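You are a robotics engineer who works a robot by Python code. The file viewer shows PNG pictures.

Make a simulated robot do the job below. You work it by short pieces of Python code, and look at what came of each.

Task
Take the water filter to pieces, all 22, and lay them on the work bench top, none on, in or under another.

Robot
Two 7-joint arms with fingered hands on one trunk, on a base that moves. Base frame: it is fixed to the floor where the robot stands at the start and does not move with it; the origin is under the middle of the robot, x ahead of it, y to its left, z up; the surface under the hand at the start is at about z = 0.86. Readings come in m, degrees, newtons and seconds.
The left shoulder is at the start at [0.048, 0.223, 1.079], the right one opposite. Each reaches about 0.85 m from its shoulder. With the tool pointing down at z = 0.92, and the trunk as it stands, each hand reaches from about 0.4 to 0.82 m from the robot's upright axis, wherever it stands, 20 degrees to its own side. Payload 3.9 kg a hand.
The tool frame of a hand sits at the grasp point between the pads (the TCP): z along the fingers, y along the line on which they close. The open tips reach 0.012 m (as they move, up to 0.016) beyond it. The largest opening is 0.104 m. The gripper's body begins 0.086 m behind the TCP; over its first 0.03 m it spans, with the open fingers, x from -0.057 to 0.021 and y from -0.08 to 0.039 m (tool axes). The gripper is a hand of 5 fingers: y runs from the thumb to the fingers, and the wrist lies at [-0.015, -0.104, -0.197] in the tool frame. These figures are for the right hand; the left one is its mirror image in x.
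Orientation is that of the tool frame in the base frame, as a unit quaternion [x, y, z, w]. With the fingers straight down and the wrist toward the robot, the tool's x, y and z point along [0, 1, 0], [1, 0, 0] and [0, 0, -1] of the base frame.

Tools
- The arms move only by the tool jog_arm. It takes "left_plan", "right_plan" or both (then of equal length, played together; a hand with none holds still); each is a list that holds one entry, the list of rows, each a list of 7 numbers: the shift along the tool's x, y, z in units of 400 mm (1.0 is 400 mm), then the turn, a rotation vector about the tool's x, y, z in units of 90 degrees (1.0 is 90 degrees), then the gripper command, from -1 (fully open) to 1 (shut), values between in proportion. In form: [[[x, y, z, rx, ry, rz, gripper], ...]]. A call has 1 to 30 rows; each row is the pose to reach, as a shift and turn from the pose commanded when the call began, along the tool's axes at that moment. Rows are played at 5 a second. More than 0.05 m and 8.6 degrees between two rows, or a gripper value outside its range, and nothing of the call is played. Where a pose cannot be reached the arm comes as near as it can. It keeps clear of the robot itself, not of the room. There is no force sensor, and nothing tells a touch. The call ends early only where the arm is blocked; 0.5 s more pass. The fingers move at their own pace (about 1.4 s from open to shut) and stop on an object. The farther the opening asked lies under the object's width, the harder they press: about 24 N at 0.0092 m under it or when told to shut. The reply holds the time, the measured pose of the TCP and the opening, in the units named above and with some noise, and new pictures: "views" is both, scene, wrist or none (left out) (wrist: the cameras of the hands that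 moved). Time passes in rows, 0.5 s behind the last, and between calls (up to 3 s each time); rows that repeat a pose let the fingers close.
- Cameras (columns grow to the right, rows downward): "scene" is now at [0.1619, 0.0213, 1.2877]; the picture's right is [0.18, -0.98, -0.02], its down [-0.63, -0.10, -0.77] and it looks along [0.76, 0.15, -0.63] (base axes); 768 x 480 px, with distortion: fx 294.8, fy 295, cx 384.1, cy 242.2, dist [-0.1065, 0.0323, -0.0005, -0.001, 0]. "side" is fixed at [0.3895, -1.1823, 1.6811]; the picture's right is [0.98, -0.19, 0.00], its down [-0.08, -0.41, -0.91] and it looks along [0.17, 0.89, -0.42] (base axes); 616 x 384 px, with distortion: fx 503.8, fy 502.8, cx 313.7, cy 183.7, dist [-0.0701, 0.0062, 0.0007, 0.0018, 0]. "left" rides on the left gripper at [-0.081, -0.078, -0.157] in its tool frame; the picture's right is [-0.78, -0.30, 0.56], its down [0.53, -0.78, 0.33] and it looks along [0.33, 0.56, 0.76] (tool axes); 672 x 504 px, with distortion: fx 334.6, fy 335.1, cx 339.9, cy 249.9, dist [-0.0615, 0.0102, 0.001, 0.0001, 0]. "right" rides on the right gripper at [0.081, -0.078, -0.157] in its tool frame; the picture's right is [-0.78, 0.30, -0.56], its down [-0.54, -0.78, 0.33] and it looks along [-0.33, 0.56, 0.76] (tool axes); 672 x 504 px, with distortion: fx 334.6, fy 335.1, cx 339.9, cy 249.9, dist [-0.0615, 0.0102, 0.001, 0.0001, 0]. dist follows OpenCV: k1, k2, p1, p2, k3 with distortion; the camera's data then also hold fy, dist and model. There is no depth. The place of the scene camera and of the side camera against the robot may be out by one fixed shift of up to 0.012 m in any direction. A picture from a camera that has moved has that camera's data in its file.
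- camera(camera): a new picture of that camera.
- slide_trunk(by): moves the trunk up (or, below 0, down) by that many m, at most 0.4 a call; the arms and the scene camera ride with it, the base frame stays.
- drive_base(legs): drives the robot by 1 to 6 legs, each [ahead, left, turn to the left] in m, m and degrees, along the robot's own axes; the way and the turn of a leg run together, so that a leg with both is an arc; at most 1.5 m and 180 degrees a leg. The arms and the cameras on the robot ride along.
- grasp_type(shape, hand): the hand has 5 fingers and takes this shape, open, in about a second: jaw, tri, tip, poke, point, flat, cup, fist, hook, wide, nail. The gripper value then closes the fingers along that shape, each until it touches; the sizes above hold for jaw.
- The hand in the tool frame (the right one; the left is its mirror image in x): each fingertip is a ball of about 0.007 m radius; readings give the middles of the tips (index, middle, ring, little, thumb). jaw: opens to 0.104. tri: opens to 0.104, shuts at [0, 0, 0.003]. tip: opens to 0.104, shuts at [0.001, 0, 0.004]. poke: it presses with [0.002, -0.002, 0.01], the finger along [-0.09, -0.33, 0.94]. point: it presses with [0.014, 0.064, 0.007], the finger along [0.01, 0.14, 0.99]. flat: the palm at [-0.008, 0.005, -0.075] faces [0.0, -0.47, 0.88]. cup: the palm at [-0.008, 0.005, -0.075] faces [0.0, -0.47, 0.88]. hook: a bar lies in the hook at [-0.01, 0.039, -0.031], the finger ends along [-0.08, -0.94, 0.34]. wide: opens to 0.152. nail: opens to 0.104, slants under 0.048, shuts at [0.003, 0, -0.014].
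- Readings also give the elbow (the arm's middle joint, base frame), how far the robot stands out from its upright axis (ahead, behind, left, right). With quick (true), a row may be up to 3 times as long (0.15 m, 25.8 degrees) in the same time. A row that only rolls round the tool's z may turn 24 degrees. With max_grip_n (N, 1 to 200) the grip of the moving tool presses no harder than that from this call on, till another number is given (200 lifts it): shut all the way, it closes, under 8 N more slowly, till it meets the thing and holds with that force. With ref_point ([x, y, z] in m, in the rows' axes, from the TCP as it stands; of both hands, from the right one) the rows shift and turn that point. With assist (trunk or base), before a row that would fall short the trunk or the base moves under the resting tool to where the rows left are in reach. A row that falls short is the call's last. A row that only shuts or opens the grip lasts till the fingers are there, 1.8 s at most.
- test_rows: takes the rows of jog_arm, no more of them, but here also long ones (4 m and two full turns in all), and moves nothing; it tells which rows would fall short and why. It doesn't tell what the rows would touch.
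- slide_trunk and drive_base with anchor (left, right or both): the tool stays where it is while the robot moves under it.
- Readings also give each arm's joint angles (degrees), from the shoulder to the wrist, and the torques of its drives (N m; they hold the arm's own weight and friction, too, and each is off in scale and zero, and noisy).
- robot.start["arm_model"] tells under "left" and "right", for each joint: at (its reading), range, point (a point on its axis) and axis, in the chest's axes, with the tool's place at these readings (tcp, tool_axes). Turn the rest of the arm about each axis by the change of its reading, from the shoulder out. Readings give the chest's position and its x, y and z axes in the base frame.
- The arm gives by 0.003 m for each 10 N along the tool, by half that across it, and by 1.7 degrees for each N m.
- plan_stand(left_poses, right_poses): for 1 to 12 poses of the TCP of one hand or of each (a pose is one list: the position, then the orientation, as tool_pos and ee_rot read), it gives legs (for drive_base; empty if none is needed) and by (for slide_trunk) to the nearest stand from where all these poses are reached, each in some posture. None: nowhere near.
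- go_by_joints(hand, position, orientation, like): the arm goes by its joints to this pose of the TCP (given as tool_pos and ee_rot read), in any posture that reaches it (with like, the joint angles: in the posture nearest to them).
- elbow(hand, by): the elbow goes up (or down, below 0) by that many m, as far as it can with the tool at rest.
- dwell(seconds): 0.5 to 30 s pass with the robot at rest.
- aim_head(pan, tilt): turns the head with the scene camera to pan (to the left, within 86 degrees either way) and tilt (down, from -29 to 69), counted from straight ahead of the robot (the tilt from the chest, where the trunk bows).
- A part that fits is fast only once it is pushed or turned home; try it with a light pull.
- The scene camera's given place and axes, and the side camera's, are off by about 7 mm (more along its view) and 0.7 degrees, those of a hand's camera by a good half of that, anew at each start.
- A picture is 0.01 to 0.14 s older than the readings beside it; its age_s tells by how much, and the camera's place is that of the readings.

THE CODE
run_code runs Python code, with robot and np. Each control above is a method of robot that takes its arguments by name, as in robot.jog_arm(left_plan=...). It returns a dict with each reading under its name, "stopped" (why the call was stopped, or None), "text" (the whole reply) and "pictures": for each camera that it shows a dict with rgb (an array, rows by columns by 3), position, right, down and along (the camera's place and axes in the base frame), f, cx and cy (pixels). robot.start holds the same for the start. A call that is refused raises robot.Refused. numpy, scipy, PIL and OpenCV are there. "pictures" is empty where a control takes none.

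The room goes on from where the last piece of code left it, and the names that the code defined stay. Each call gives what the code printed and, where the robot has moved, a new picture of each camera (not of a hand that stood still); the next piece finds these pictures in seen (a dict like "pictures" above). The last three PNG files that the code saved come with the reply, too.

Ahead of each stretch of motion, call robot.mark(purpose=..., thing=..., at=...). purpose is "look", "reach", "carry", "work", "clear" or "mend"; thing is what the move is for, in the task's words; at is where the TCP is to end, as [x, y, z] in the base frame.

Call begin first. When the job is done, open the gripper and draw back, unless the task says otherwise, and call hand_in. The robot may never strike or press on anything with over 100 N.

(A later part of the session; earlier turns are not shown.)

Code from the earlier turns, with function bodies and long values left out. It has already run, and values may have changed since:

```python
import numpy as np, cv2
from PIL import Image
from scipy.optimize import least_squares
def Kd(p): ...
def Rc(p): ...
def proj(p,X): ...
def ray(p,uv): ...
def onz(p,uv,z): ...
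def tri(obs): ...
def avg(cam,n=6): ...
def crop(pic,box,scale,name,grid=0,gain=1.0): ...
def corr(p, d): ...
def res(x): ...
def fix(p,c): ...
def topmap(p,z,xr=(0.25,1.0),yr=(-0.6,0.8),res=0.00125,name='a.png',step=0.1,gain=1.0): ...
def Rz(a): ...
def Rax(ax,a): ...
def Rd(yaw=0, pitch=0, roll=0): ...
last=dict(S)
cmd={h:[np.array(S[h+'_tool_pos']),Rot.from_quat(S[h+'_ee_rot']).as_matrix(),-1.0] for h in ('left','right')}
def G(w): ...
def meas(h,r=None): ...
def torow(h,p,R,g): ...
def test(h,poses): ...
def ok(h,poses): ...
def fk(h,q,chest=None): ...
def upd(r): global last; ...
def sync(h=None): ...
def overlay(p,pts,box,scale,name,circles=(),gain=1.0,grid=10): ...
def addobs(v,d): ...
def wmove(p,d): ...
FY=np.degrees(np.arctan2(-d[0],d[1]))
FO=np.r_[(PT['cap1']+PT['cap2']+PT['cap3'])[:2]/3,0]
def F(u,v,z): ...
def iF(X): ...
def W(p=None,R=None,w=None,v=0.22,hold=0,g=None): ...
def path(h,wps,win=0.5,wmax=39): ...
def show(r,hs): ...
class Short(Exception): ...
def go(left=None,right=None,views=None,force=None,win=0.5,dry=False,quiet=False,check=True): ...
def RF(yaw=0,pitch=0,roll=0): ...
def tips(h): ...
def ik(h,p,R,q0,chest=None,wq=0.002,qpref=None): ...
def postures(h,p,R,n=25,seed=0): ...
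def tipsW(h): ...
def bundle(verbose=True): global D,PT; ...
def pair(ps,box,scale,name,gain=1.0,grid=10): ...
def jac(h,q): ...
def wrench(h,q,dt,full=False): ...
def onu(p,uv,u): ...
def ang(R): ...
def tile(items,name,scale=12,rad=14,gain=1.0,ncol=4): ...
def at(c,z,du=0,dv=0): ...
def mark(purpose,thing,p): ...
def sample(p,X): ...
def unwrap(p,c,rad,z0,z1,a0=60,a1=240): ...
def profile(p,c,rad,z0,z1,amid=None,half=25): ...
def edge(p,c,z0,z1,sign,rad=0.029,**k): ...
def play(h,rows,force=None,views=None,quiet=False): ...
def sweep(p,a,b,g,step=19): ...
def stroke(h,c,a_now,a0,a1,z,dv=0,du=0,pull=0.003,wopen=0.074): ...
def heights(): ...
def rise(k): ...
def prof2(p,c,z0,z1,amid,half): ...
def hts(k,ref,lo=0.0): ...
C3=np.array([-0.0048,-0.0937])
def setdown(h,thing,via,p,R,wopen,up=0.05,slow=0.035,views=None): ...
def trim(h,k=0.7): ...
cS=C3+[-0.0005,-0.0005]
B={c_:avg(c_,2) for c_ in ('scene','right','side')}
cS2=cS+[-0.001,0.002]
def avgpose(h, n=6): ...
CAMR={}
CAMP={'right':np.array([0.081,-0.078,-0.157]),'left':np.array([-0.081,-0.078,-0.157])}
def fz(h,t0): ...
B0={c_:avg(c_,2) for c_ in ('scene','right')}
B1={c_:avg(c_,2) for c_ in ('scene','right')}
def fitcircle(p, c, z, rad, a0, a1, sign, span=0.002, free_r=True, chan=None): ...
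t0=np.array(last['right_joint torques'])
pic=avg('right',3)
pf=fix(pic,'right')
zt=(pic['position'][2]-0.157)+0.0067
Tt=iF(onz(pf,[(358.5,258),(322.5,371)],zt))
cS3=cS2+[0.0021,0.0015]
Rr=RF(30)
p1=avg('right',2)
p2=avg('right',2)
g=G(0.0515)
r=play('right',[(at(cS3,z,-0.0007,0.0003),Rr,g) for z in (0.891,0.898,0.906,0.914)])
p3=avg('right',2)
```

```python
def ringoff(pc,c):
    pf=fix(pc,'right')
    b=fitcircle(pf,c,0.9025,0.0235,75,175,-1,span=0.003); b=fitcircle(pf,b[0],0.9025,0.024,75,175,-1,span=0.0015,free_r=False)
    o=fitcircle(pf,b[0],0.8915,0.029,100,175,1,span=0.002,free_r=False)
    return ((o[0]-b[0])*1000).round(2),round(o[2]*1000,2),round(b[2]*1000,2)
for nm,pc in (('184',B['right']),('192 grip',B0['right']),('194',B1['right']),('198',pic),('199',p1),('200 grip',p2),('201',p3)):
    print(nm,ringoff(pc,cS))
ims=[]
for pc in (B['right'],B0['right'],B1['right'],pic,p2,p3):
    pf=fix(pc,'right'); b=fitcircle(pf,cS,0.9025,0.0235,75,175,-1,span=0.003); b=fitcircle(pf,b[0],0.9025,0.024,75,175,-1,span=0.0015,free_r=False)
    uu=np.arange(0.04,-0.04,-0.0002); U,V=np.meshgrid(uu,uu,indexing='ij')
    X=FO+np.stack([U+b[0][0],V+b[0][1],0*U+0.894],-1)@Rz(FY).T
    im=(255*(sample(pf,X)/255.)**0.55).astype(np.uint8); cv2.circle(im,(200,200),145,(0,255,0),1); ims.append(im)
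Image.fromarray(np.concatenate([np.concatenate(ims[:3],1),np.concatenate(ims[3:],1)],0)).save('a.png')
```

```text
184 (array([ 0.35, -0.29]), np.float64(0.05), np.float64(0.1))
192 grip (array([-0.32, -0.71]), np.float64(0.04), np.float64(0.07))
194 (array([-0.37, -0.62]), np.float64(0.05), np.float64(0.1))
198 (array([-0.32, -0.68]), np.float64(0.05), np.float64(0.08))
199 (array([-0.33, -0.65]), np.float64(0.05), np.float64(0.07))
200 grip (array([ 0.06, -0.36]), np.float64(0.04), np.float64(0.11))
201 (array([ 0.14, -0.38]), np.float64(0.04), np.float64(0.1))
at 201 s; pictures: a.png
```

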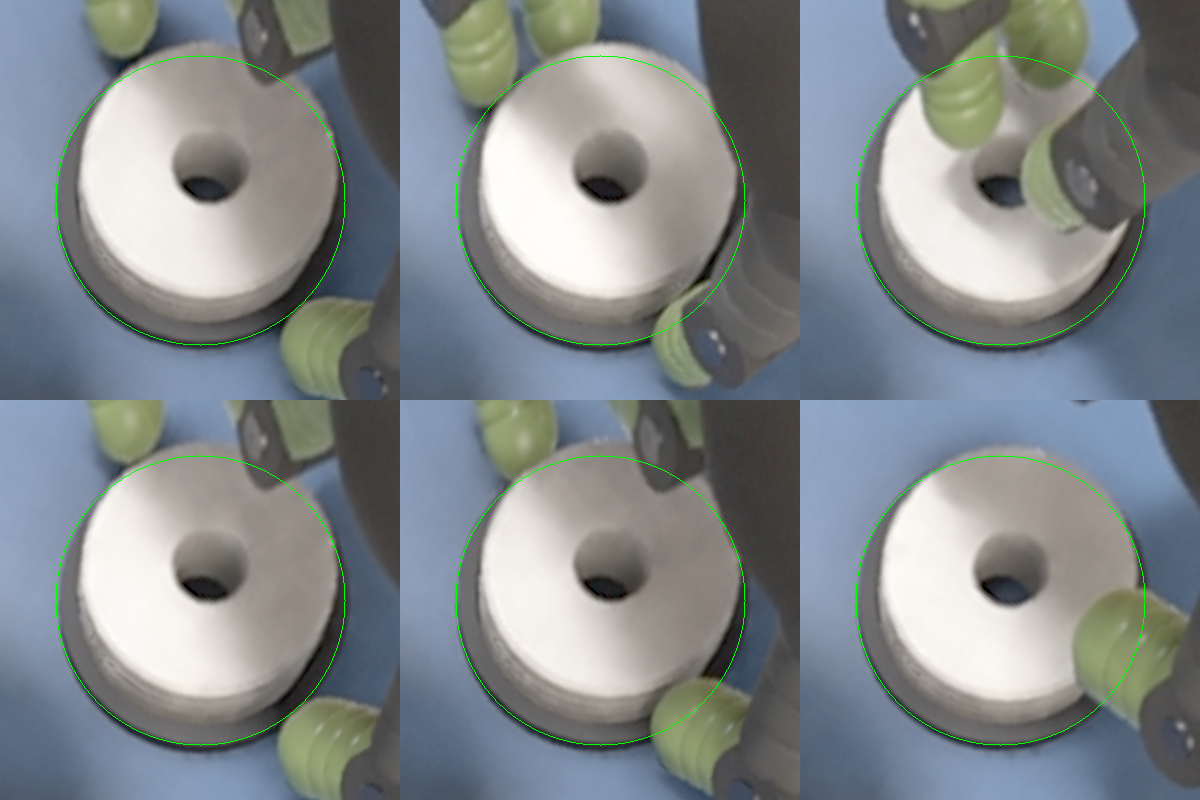

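```python
def toolcam(h,pc,p,R):
    q=dict(pc); q['position']=p+R@CAMP[h]; M=R@CAMR[h]; q['right'],q['down'],q['along']=M.T
    return fix(q,h)
def grayf(pc):
    g=cv2.GaussianBlur(pc['rgb'].astype(np.float32).mean(2),(0,0),0.8); return np.log(g+20)
def circ_pts(pf,c,z,rad,a0,a1,sign,span):
    C=at(c,z); a=np.radians(np.arange(a0,a1,3)+FY); rr=rad+np.arange(-span,span,0.00004)
    X=np.stack([C[0]+rr[None]*np.cos(a)[:,None],C[1]+rr[None]*np.sin(a)[:,None],np.full((len(a),len(rr)),z)],-1)
    v=sample(dict(pf,rgb=pf['rgb'].astype(np.float32)),X).mean(2)
    g=np.gradient(cv2.GaussianBlur(v,(0,0),sigmaX=5,sigmaY=0.5),axis=1)*sign
    return proj(pf,X[np.arange(len(a)),g.argmax(1)])
def track(h,ref,cur,zmodel):
    # pose of the picture cur against ref (both with corrected cameras), from tracked corners
    g0=cv2.cvtColor(ref['rgb'],cv2.COLOR_RGB2GRAY); g1=cv2.cvtColor(cur['rgb'],cv2.COLOR_RGB2GRAY)
    P3=[];U=[]
    for (u,v,z,rad) in zmodel:
        # warp a level patch from both pictures to the plane and align it
        s=np.arange(rad,-rad,-0.0003); UU,VV=np.meshgrid(s,s,indexing='ij'); X=FO+np.stack([UU+u,VV+v,0*UU+z],-1)@Rz(FY).T
        uv=proj(cur,F(u,v,z))[0]; uv0=proj(ref,F(u,v,z))[0]
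        if min(uv.min(),uv0.min())<8 or max(uv[0],uv0[0])>664 or max(uv[1],uv0[1])>496: continue
        a=sample(dict(ref,rgb=grayf(ref)),X); b=sample(dict(cur,rgb=grayf(cur)),X)
        hp=lambda im: im-cv2.GaussianBlur(im,(0,0),5)
        M=np.eye(2,3,dtype=np.float32)
        try:
            d,_=cv2.phaseCorrelate(hp(a),hp(b),cv2.createHanningWindow(a.shape[::-1],cv2.CV_32F)); M[:,2]=np.clip(d,-12,12)
            cc,M=cv2.findTransformECC(hp(a),hp(b),M,cv2.MOTION_TRANSLATION,(3,80,1e-6),None,1)
        except cv2.error: continue
        if cc<0.7: continue
        P3.append(F(u,v,z)); U.append(proj(cur,F(u-M[1,2]*0.0003,v-M[0,2]*0.0003,z))[0])
    P3=np.array(P3);U=np.array(U)
    f=lambda x: np.r_[((proj(wmove(cur,x),P3)-U)/0.15).ravel(),x[3:]/0.002]
    s=least_squares(f,np.zeros(6),x_scale=0.001,loss='soft_l1')
    return wmove(cur,s.x),len(U),np.abs(s.fun[:-3]).mean()*0.15
def tcp_of(h,pf):
    q=toolcam(h,pf,np.zeros(3),np.eye(3)); Rt=Rc(pf).T@Rc(q); return pf['position']-Rt@q['position'],Rt
ZM=[(-0.0055,-0.0945,0.9025,0.011),(-0.071,-0.047,0.913,0.015),(-0.071,-0.084,0.912,0.009),(-0.0665,-0.147,0.891,0.009),(-0.08,0.043,0.935,0.014),(-0.03,-0.004,0.894,0.012),(0.0,-0.005,1.0,0.02),(-0.094,-0.06,0.89,0.012)]
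ref=fix(p1,'right')
for nm,pc in (('184',B['right']),('192 grip',B0['right']),('194 up',B1['right']),('198 hover',pic),('199 press',p1),('200 grip',p2),('201 up',p3)):
    q,n,e=track('right',ref,fix(pc,'right'),ZM); P_,R_=tcp_of('right',q); print(nm,(iF(P_)*1000).round(2),ang(R_),n,round(e,2))
print(fitcircle(ref,cS,0.9025,0.0235,60,300,-1,span=0.003))
```

```text
184 [ -3.71 -96.54 895.05] [29.9 -0.2 -0.1] 8 0.25
192 grip [ -3.9  -93.75 901.94] [29.9  0.  -0.1] 6 0.06
194 up [ -4.3  -94.53 924.62] [30.  -0.1 -0.1] 5 0.14
198 hover [ -6.23 -96.07 896.32] [29.9 -0.5  0.5] 7 0.62
199 press [ -3.06 -93.68 892.28] [29.9  0.  -0.2] 8 0.0
200 grip [ -3.17 -92.53 891.51] [29.9  0.2  0.4] 7 0.36
201 up [ -3.95 -92.6  915.41] [29.9 -0.2 -0. ] 6 0.09
(array([-0.00587946, -0.09511303]), np.float64(0.02414138415634164), np.float64(0.00013532206657306073))
at 201 s; pictures: none, as the robot has not moved
```

```python
mark('mend','black seal of column 3',at(cS,0.89))
cS4=cS3+[-0.0005,-0.0003]
r=go(right=[W(at(cS4,0.912),w=0.060,hold=0.3),W(w=0.056,hold=0.3),W(at(cS4,0.8945),v=0.04)],win=0.3); t0=np.array(last['right_joint torques']); print(r['right_fingertips'],tips('right')[[0,4]])
ph=avg('right',3); pf=toolcam('right',ph,*cmd['right'][:2])
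print('boss',fitcircle(pf,cS,0.9025,0.0235,60,300,-1,span=0.003),'cmd',iF(cmd['right'][0]))
crop(ph,(270,220,420,410),6,'a.png',10,1.7)
```

```text
t203.5 right F [-0.0043 -0.094   0.8955] err mm [ 0.4 -3.   1. ] deg [-0.2  0.1  0. ] w 0.056 q [104.3, 38.8, -98.8, 99.0, -105.4, 53.2, -144.8] tq [21.84, -0.85, 6.6, 0.05, -0.46, -0.91, 0.05]
[[-0.0004, 0.034, -0.0068], [-0.0082, -0.0043, -0.0483], [-0.0254, -0.0073, -0.0544], [-0.0353, -0.0086, -0.0624], [0.0002, -0.0364, -0.0081]] [[ 0.0253 -0.0773  0.9022]
 [-0.0359 -0.112   0.9037]]
boss (array([-0.0074086 , -0.09255814]), np.float64(0.023647383344099056), np.float64(0.00044646980063643964)) cmd [-0.0047 -0.091   0.8945]
at 203 s; pictures: scene, right, side, a.png
```

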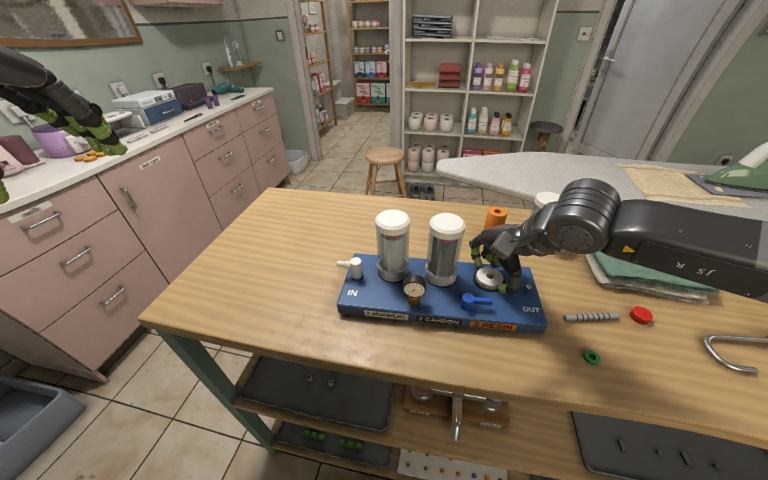

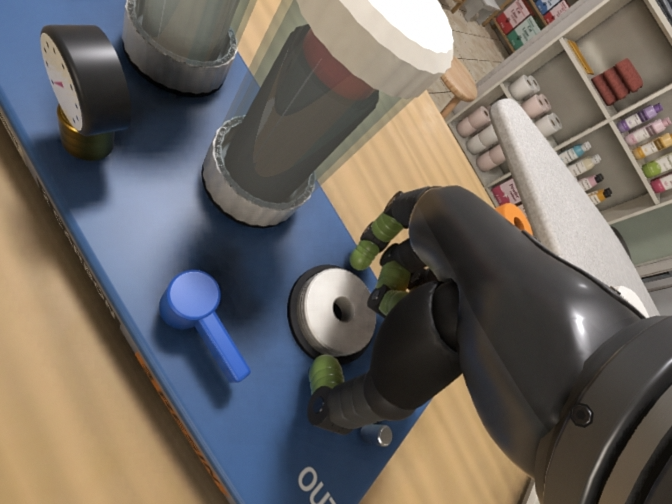

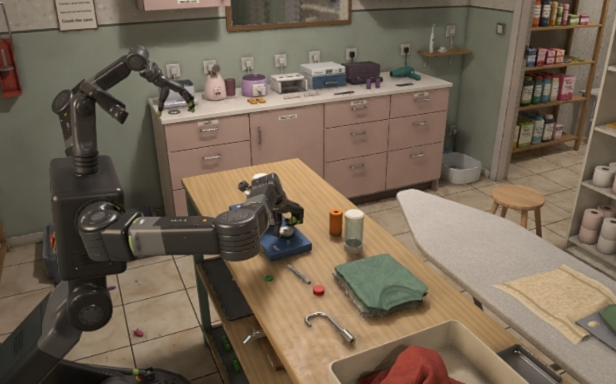

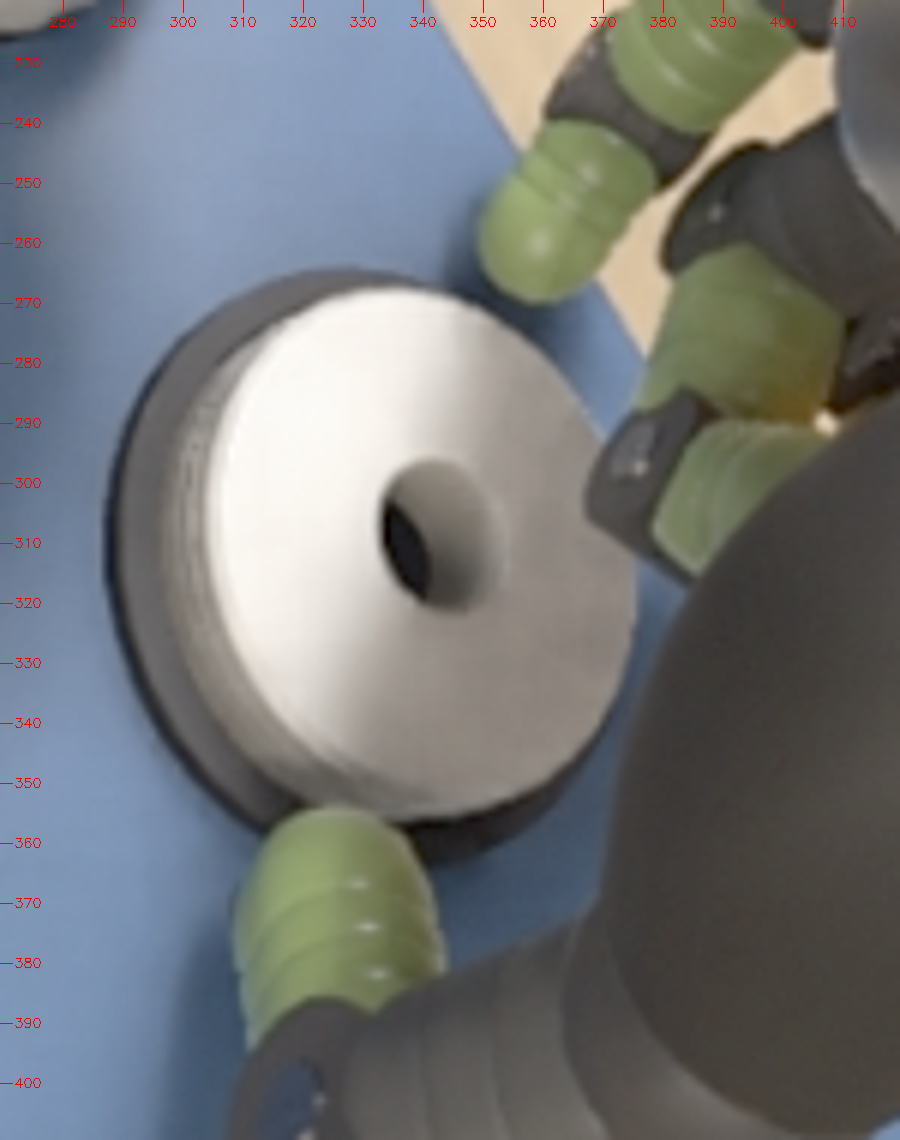

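```python
pf=toolcam('right',ph,at(cS4,0.895),Rr)
Tt=iF(onz(pf,[(360.3,258.5),(325,369.5)],0.9025)); b=fitcircle(pf,[-0.007,-0.0925],0.9025,0.024,60,300,-1,span=0.0015)
print(Tt.round(4),Tt.mean(0).round(4),b)
dd=b[0]-Tt.mean(0)[:2]; print(dd)
cS5=cS4+np.clip(dd,-0.002,0.002)
g0=G(0.056); g1=G(0.050)
r=play('right',[(at(cS5,0.8935),Rr,g0),(at(cS5,0.889),Rr,g0),(at(cS5,0.8865),Rr,g0),(at(cS5,0.8865),Rr,g0),(at(cS5,0.886),Rr,g1),(at(cS5,0.886),Rr,g1)],force=14); print(fz('right',t0),r['right_fingertips'])
q1=avg('right',3)
r=play('right',[(at(cS5,0.889),Rr,g1),(at(cS5,0.892),Rr,g1)]); print(fz('right',t0),r['right_fingertips'])
q2=avg('right',3)
print(ringoff(ph,cS),ringoff(q1,cS),ringoff(q2,cS))
pair([q1,q2],(270,230,410,400),4.8,'a.png',1.8)
crop(avg('scene',3),(460,240,530,305),12,'b.png',10,1.6)
```

```text
[[ 0.0241 -0.0753  0.9025]
 [-0.0367 -0.1106  0.9025]] [-0.0063 -0.0929  0.9025] (array([-0.00785054, -0.09242415]), np.float64(0.024034822773246485), np.float64(0.00020282944341454726))
[-0.00155398  0.00048876]
t205.1 right F [-0.0062 -0.0914  0.8899] err mm [ 0.  -0.9  3.9] deg [-0.  -0.1  0. ] w 0.0536 q [103.6, 38.9, -99.0, 99.6, -106.8, 52.6, -143.6] tq [18.0, -0.72, 5.1, 0.13, -0.27, -0.33, 0.05]
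[ 0.5  0.4 -6.1] [[0.0008, 0.0325, -0.0095], [-0.0079, -0.0041, -0.0522], [-0.0252, -0.0073, -0.0607], [-0.0374, -0.0076, -0.0656], [-0.0001, -0.0325, -0.0104]]
t206.0 right F [-0.0053 -0.0935  0.8924] err mm [ 0.9 -3.   0.4] deg [-0.1 -0.1  0.1] w 0.0534 q [104.0, 38.9, -98.8, 99.6, -106.1, 53.1, -144.1] tq [22.41, 0.36, 7.04, 0.04, -0.32, -0.62, -0.02]
[-2.2 -2.6  2.3] [[0.0003, 0.0321, -0.0106], [-0.008, -0.0025, -0.0536], [-0.025, -0.0055, -0.0619], [-0.0361, -0.0073, -0.0669], [0.0003, -0.0321, -0.0108]]
(array([ 0.21, -0.36]), np.float64(0.05), np.float64(0.09)) (array([-0.34, -0.86]), np.float64(0.05), np.float64(0.09)) (array([ 0.43, -0.77]), np.float64(0.03), np.float64(0.07))
at 206 s; pictures: scene, right, side, a.png, b.png
```

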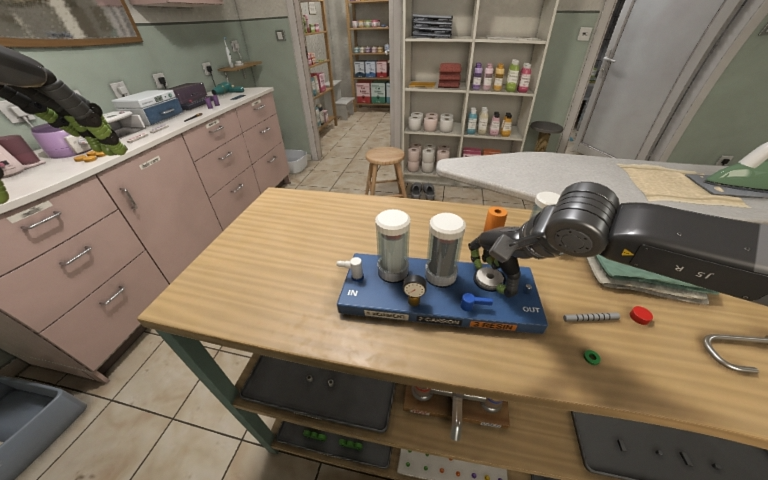

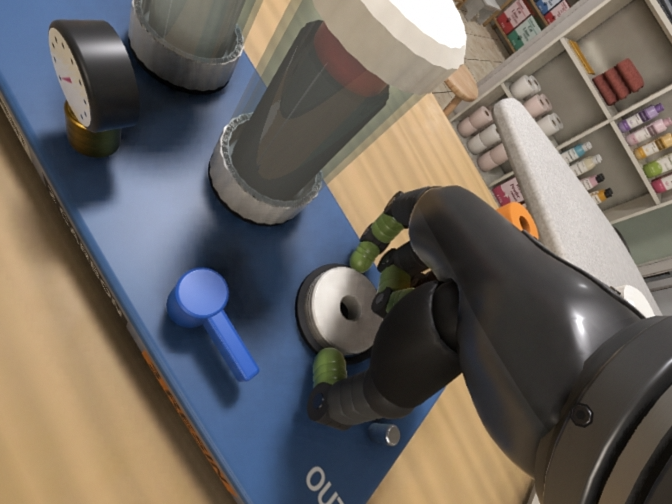

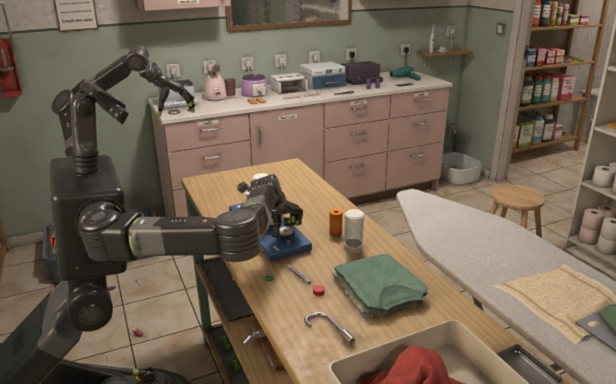

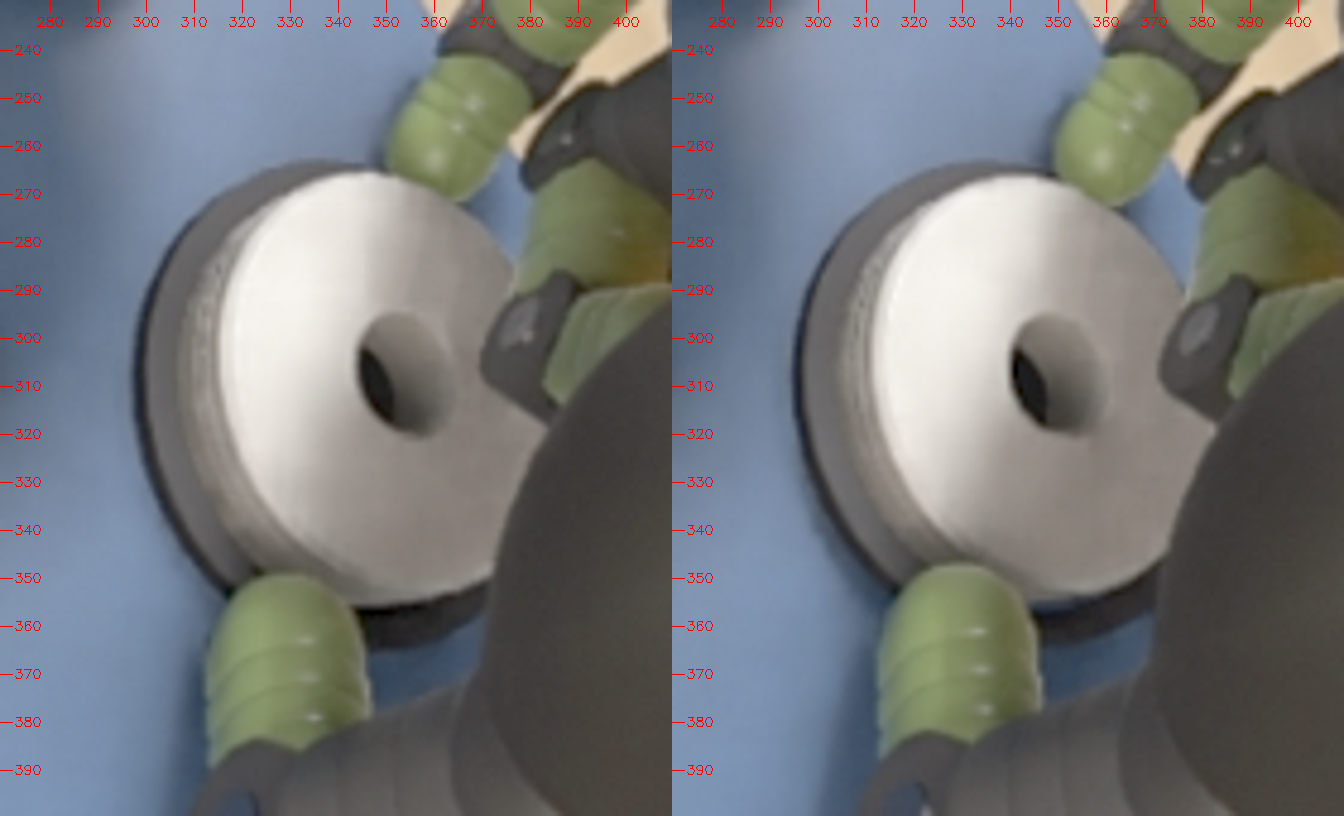

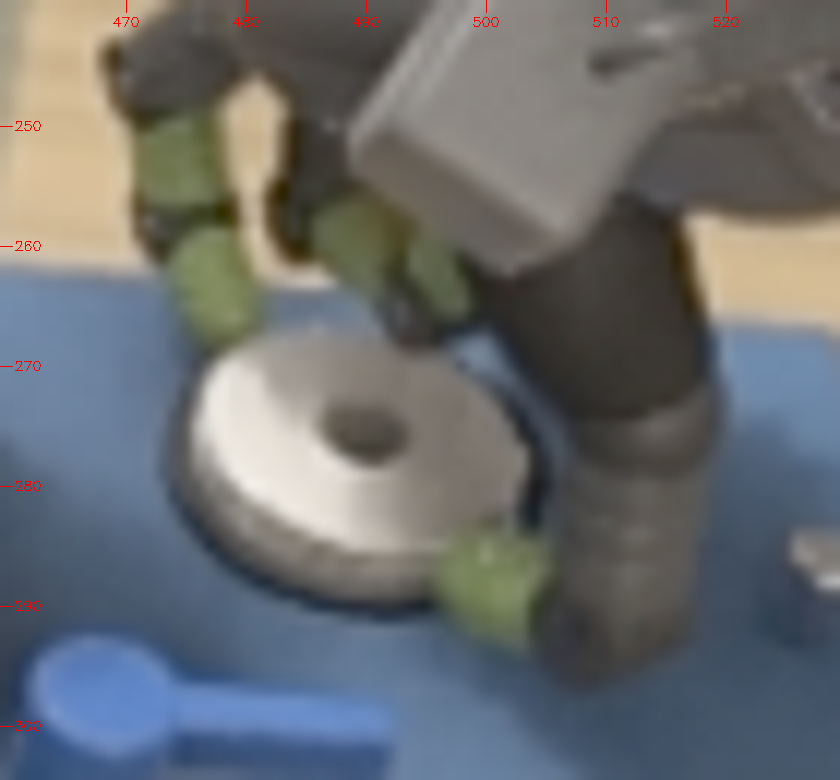

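```python
N={c_:avg(c_,6) for c_ in ('scene','side','right')}
circ=[(at(C3,z,0,-0.0005),0.029) for z in (0.891,0.897)]
overlay(fix(N['scene'],'scene'),[],(466,255,516,300),18,'a.png',circ,1.8,5)
overlay(fix(N['side'],'side'),[],(268,215,302,245),26,'b.png',[],1.8,5)
crop(N['right'],(285,250,385,375),8,'c.png',10,2.2)
```

```text
at 206 s; pictures: a.png, b.png, c.png
```

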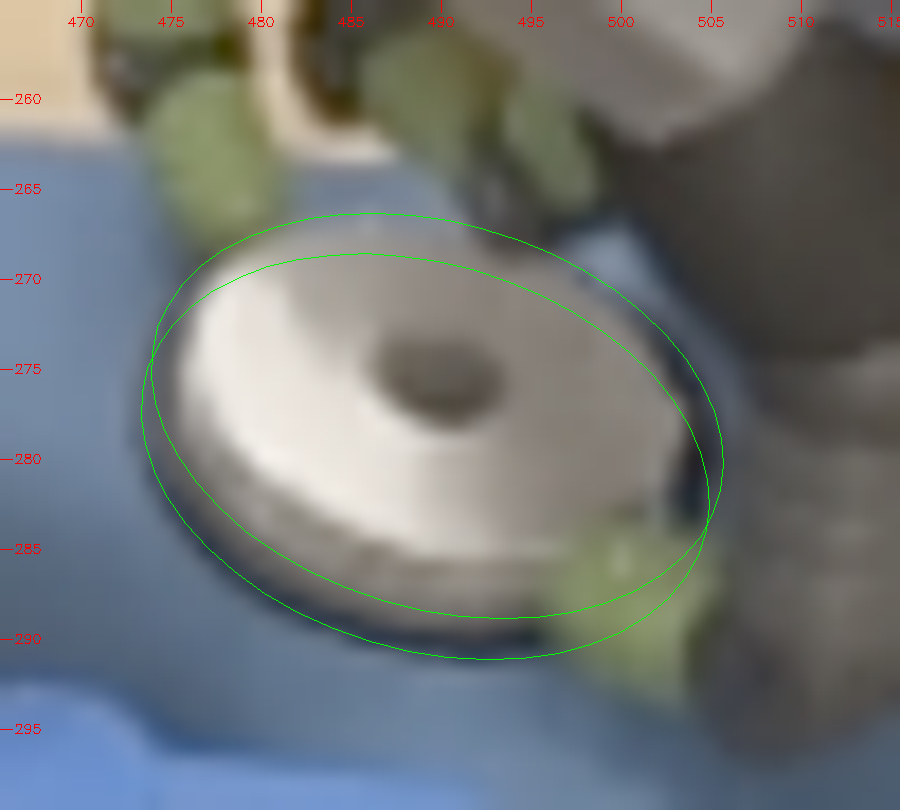

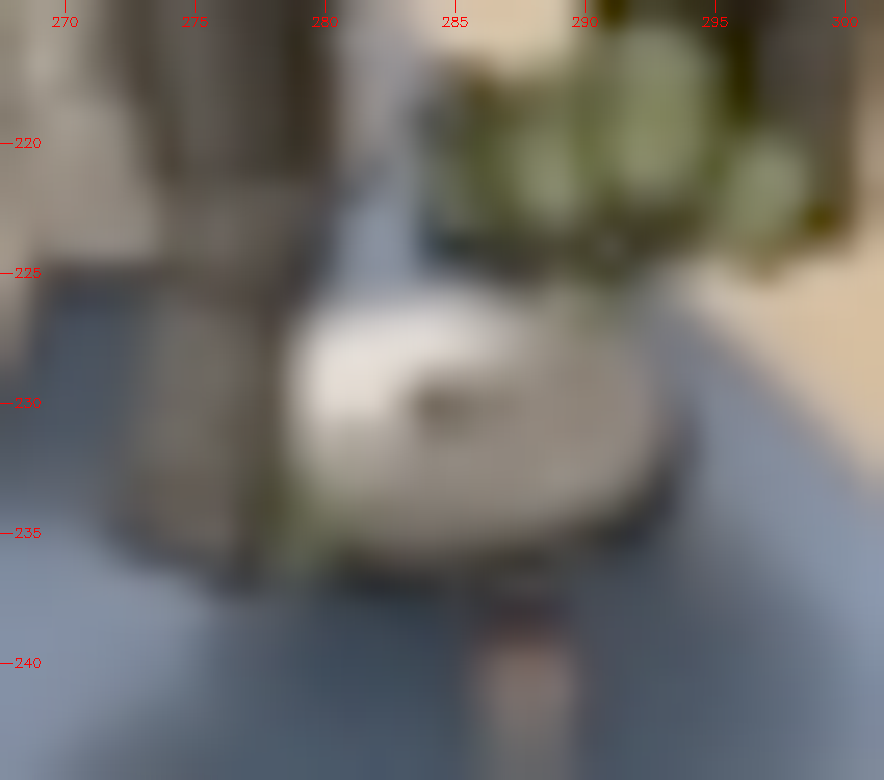

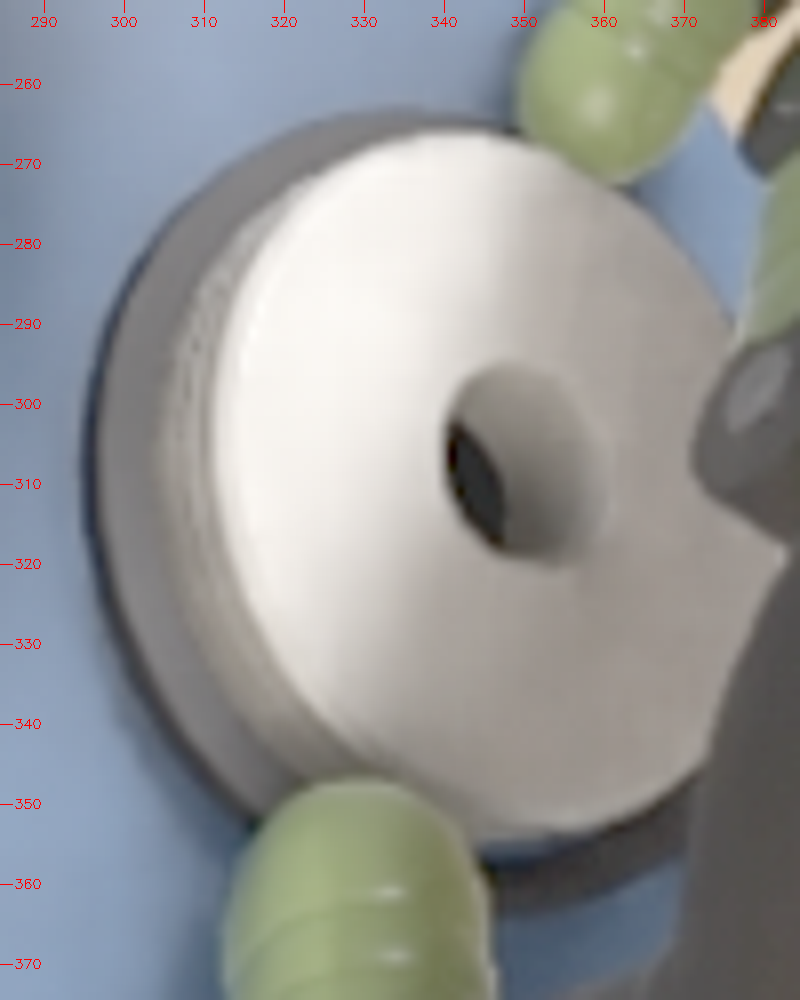

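```python
r=play('right',[(at(cS5,0.894,0,0.0003),Rr,g1),(at(cS5,0.896,0,0.0004),Rr,g1)]); print(fz('right',t0),r['right_fingertips'])
N2={c_:avg(c_,4) for c_ in ('scene','right')}
print(ringoff(N2['right'],cS))
pair([N['right'],N2['right']],(280,245,390,380),6,'a.png',2.0)
pair([N['scene'],N2['scene']],(466,255,516,300),13,'b.png',1.8,5)
```

```text
t206.9 right F [-0.0068 -0.0922  0.8967] err mm [-0.5 -2.1  0.7] deg [-0.1 -0.1  0.1] w 0.0534 q [104.4, 38.9, -98.5, 99.5, -105.5, 53.6, -144.3] tq [22.08, -0.3, 6.51, -0.15, -0.51, -0.58, 0.0]
[-0.6 -1.4  0.6] [[0.0003, 0.0321, -0.0106], [-0.0075, -0.0024, -0.0582], [-0.0246, -0.0039, -0.0646], [-0.0372, -0.0063, -0.0698], [0.0003, -0.0321, -0.0108]]
(array([ 0.15, -1.67]), np.float64(0.64), np.float64(0.1))
at 207 s; pictures: scene, right, side, a.png, b.png
```

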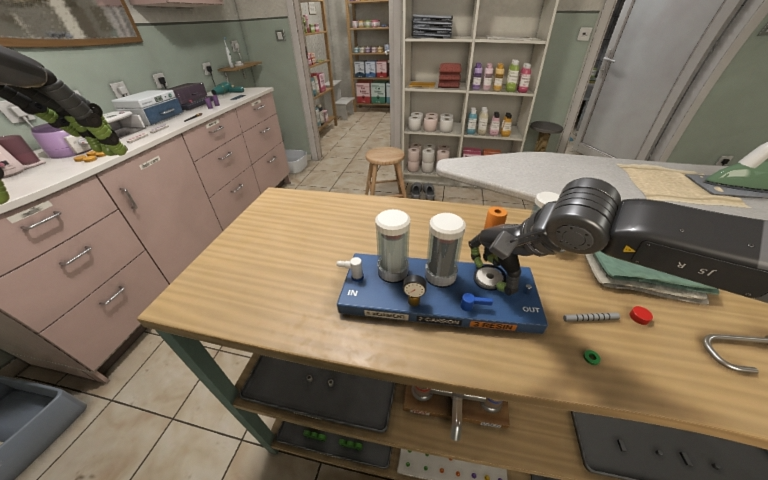

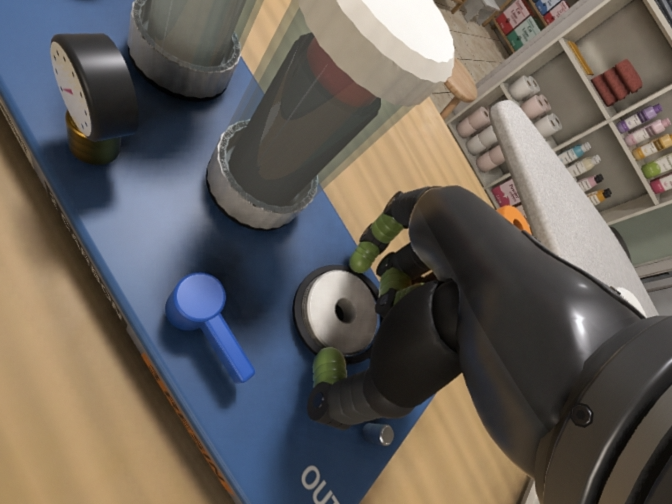

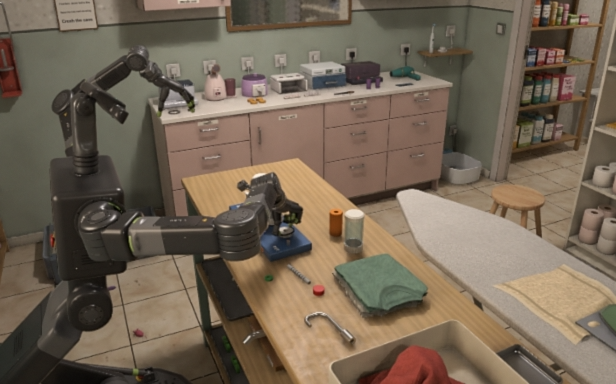

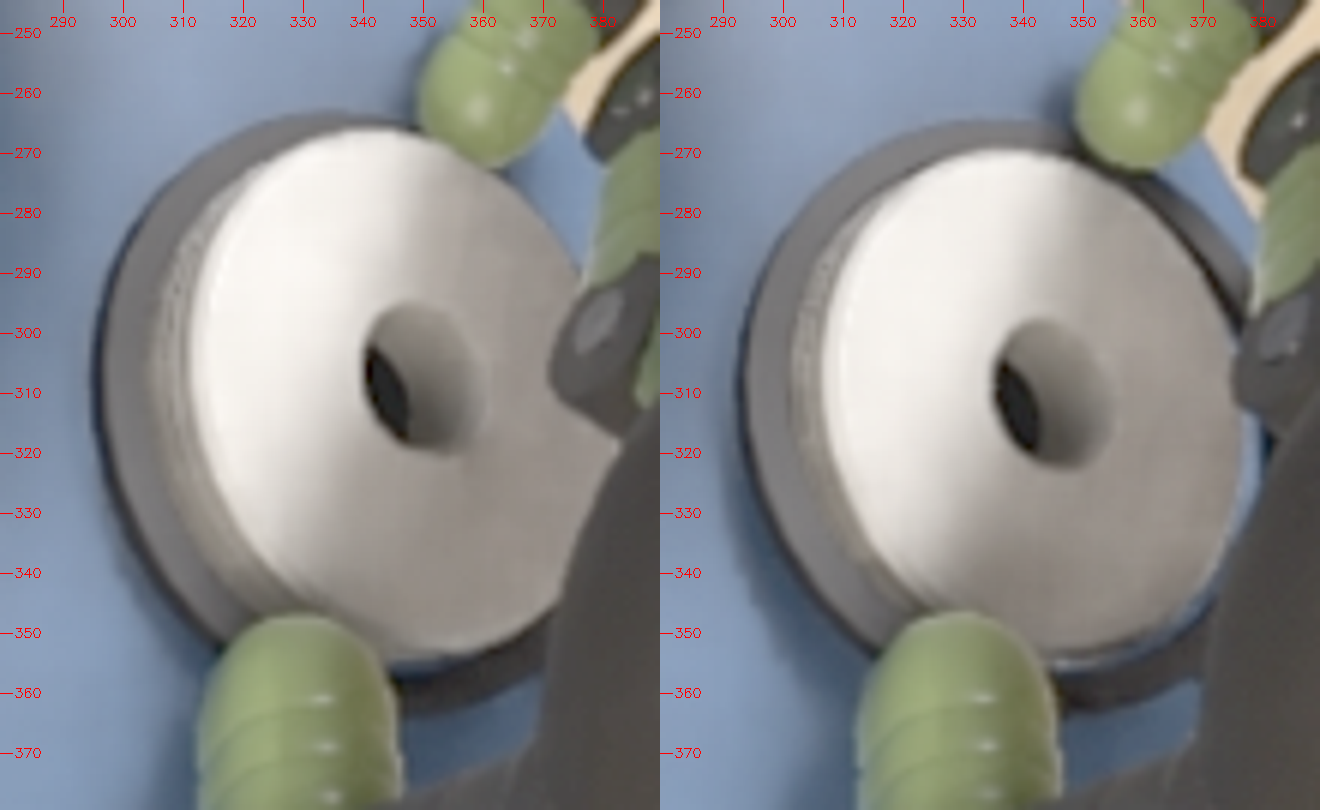

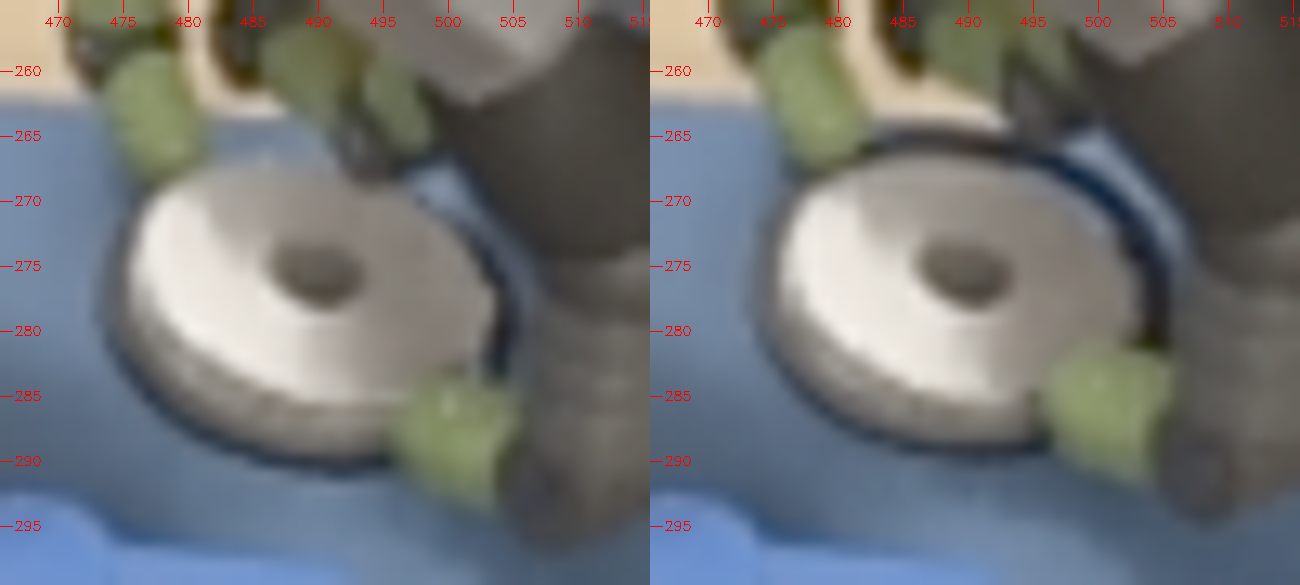

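```python
r=play('right',[(at(cS5,0.897,-0.0003,0.0010),Rr,g1),(at(cS5,0.900,-0.0005,0.0013),Rr,g1)]); print(fz('right',t0),r['right_fingertips'])
N3={c_:avg(c_,4) for c_ in ('scene','right')}
pair([N2['right'],N3['right']],(280,245,390,380),6,'a.png',2.0)
pair([N2['scene'],N3['scene']],(466,250,516,295),13,'b.png',1.8,5)
```

```text
t207.6 right F [-0.0057 -0.0911  0.8989] err mm [ 1.1 -1.8 -1.1] deg [-0.1 -0.1  0.1] w 0.0535 q [104.6, 38.9, -98.4, 99.7, -105.4, 53.8, -144.3] tq [22.47, -0.37, 7.57, -0.6, -0.5, -0.5, -0.04]
[ 0.4 -0.9  1.6] [[0.0003, 0.0321, -0.0106], [-0.0075, -0.0024, -0.0582], [-0.0246, -0.0039, -0.0646], [-0.0372, -0.0063, -0.0698], [0.0003, -0.0321, -0.0108]]
at 208 s; pictures: scene, side, a.png, b.png
```

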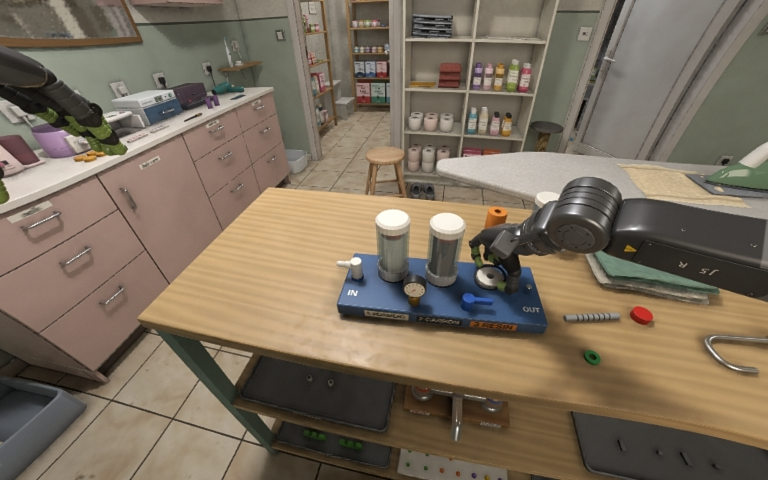

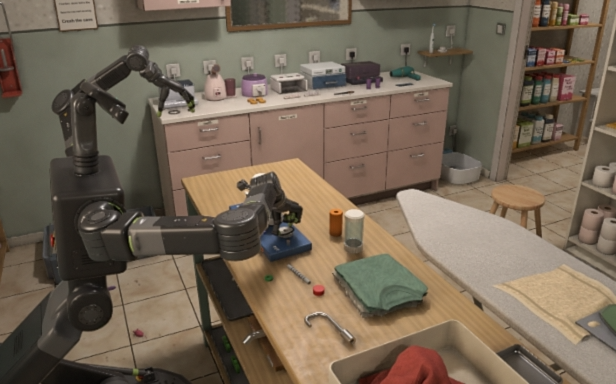

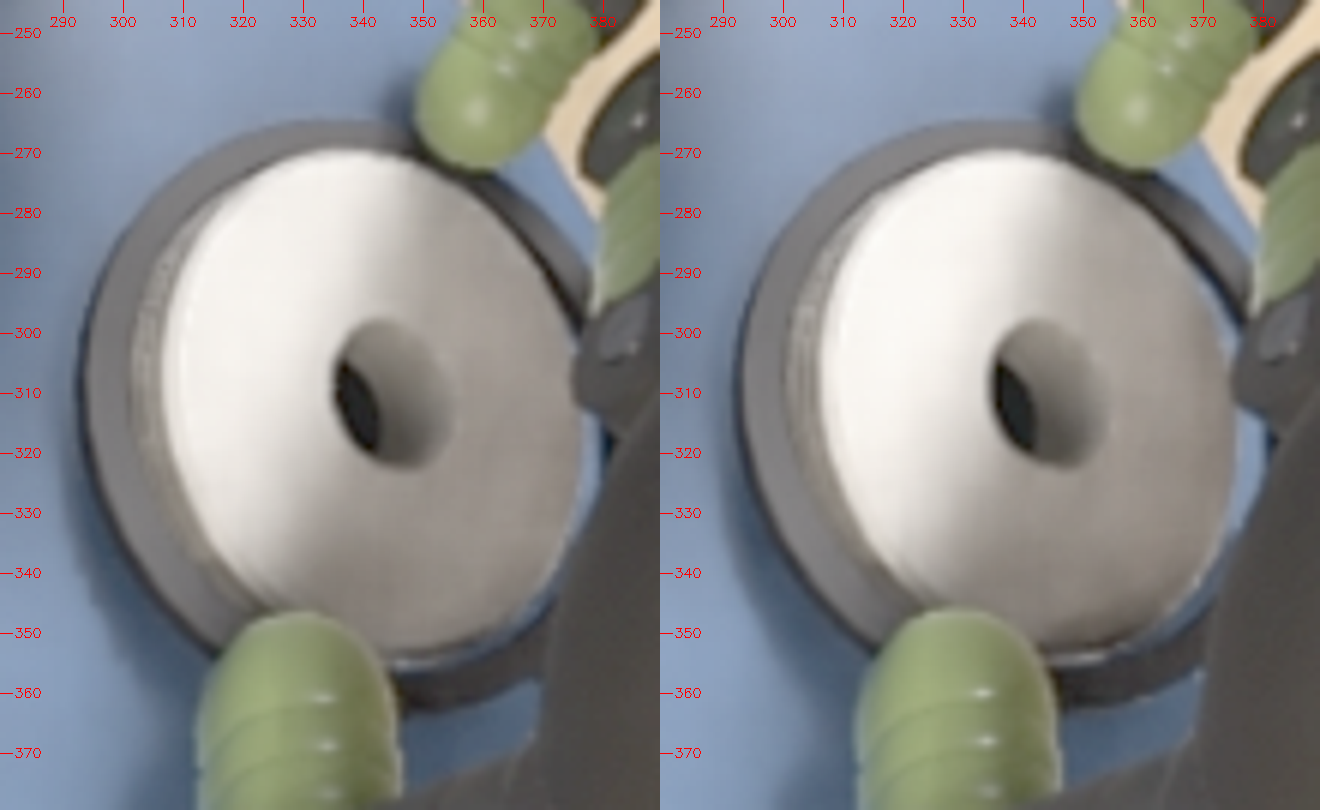

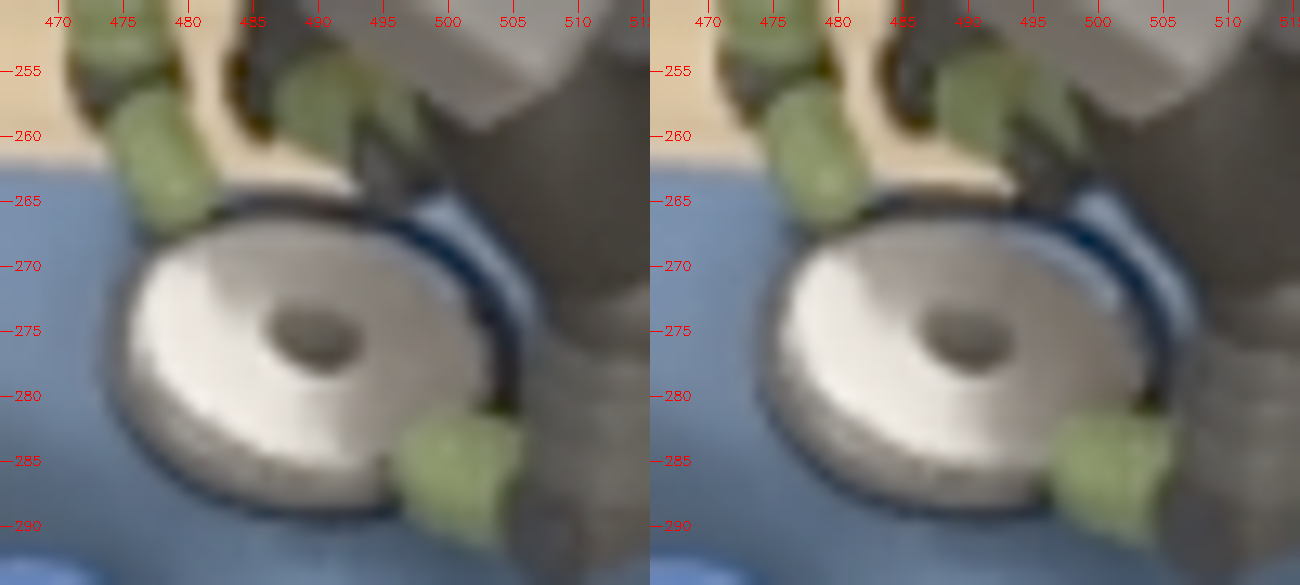

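```python
Rr2=RF(30,0,5)
print((Rr2@[1,0,0]).round(2))
r=play('right',[(at(cS5,0.8995,-0.0010,0.0022),RF(30,0,2),g1),(at(cS5,0.8995,-0.0013,0.0027),Rr2,g1)]); print(fz('right',t0),r['right_fingertips'])
N4={c_:avg(c_,4) for c_ in ('scene','right')}
pair([N3['right'],N4['right']],(280,245,390,380),6,'a.png',2.0)
pair([N3['scene'],N4['scene']],(466,250,516,295),13,'b.png',1.8,5)
```

```text
[-0.74  0.67  0.09]
t208.9 right F [-0.0075 -0.089   0.8988] err mm [ 0.1 -1.2 -0.7] deg [ 0.  -0.1 -0. ] w 0.0535 q [103.1, 40.0, -96.8, 98.0, -100.5, 51.7, -147.1] tq [20.86, -0.8, 6.15, 0.36, -0.26, -0.93, 0.04]
[-0.7  0.1 -1.3] [[0.0003, 0.0321, -0.0106], [-0.0075, -0.0024, -0.0582], [-0.0246, -0.0039, -0.0646], [-0.0372, -0.0063, -0.0698], [0.0003, -0.0321, -0.0108]]
at 209 s; pictures: scene, right, side, a.png, b.png
```

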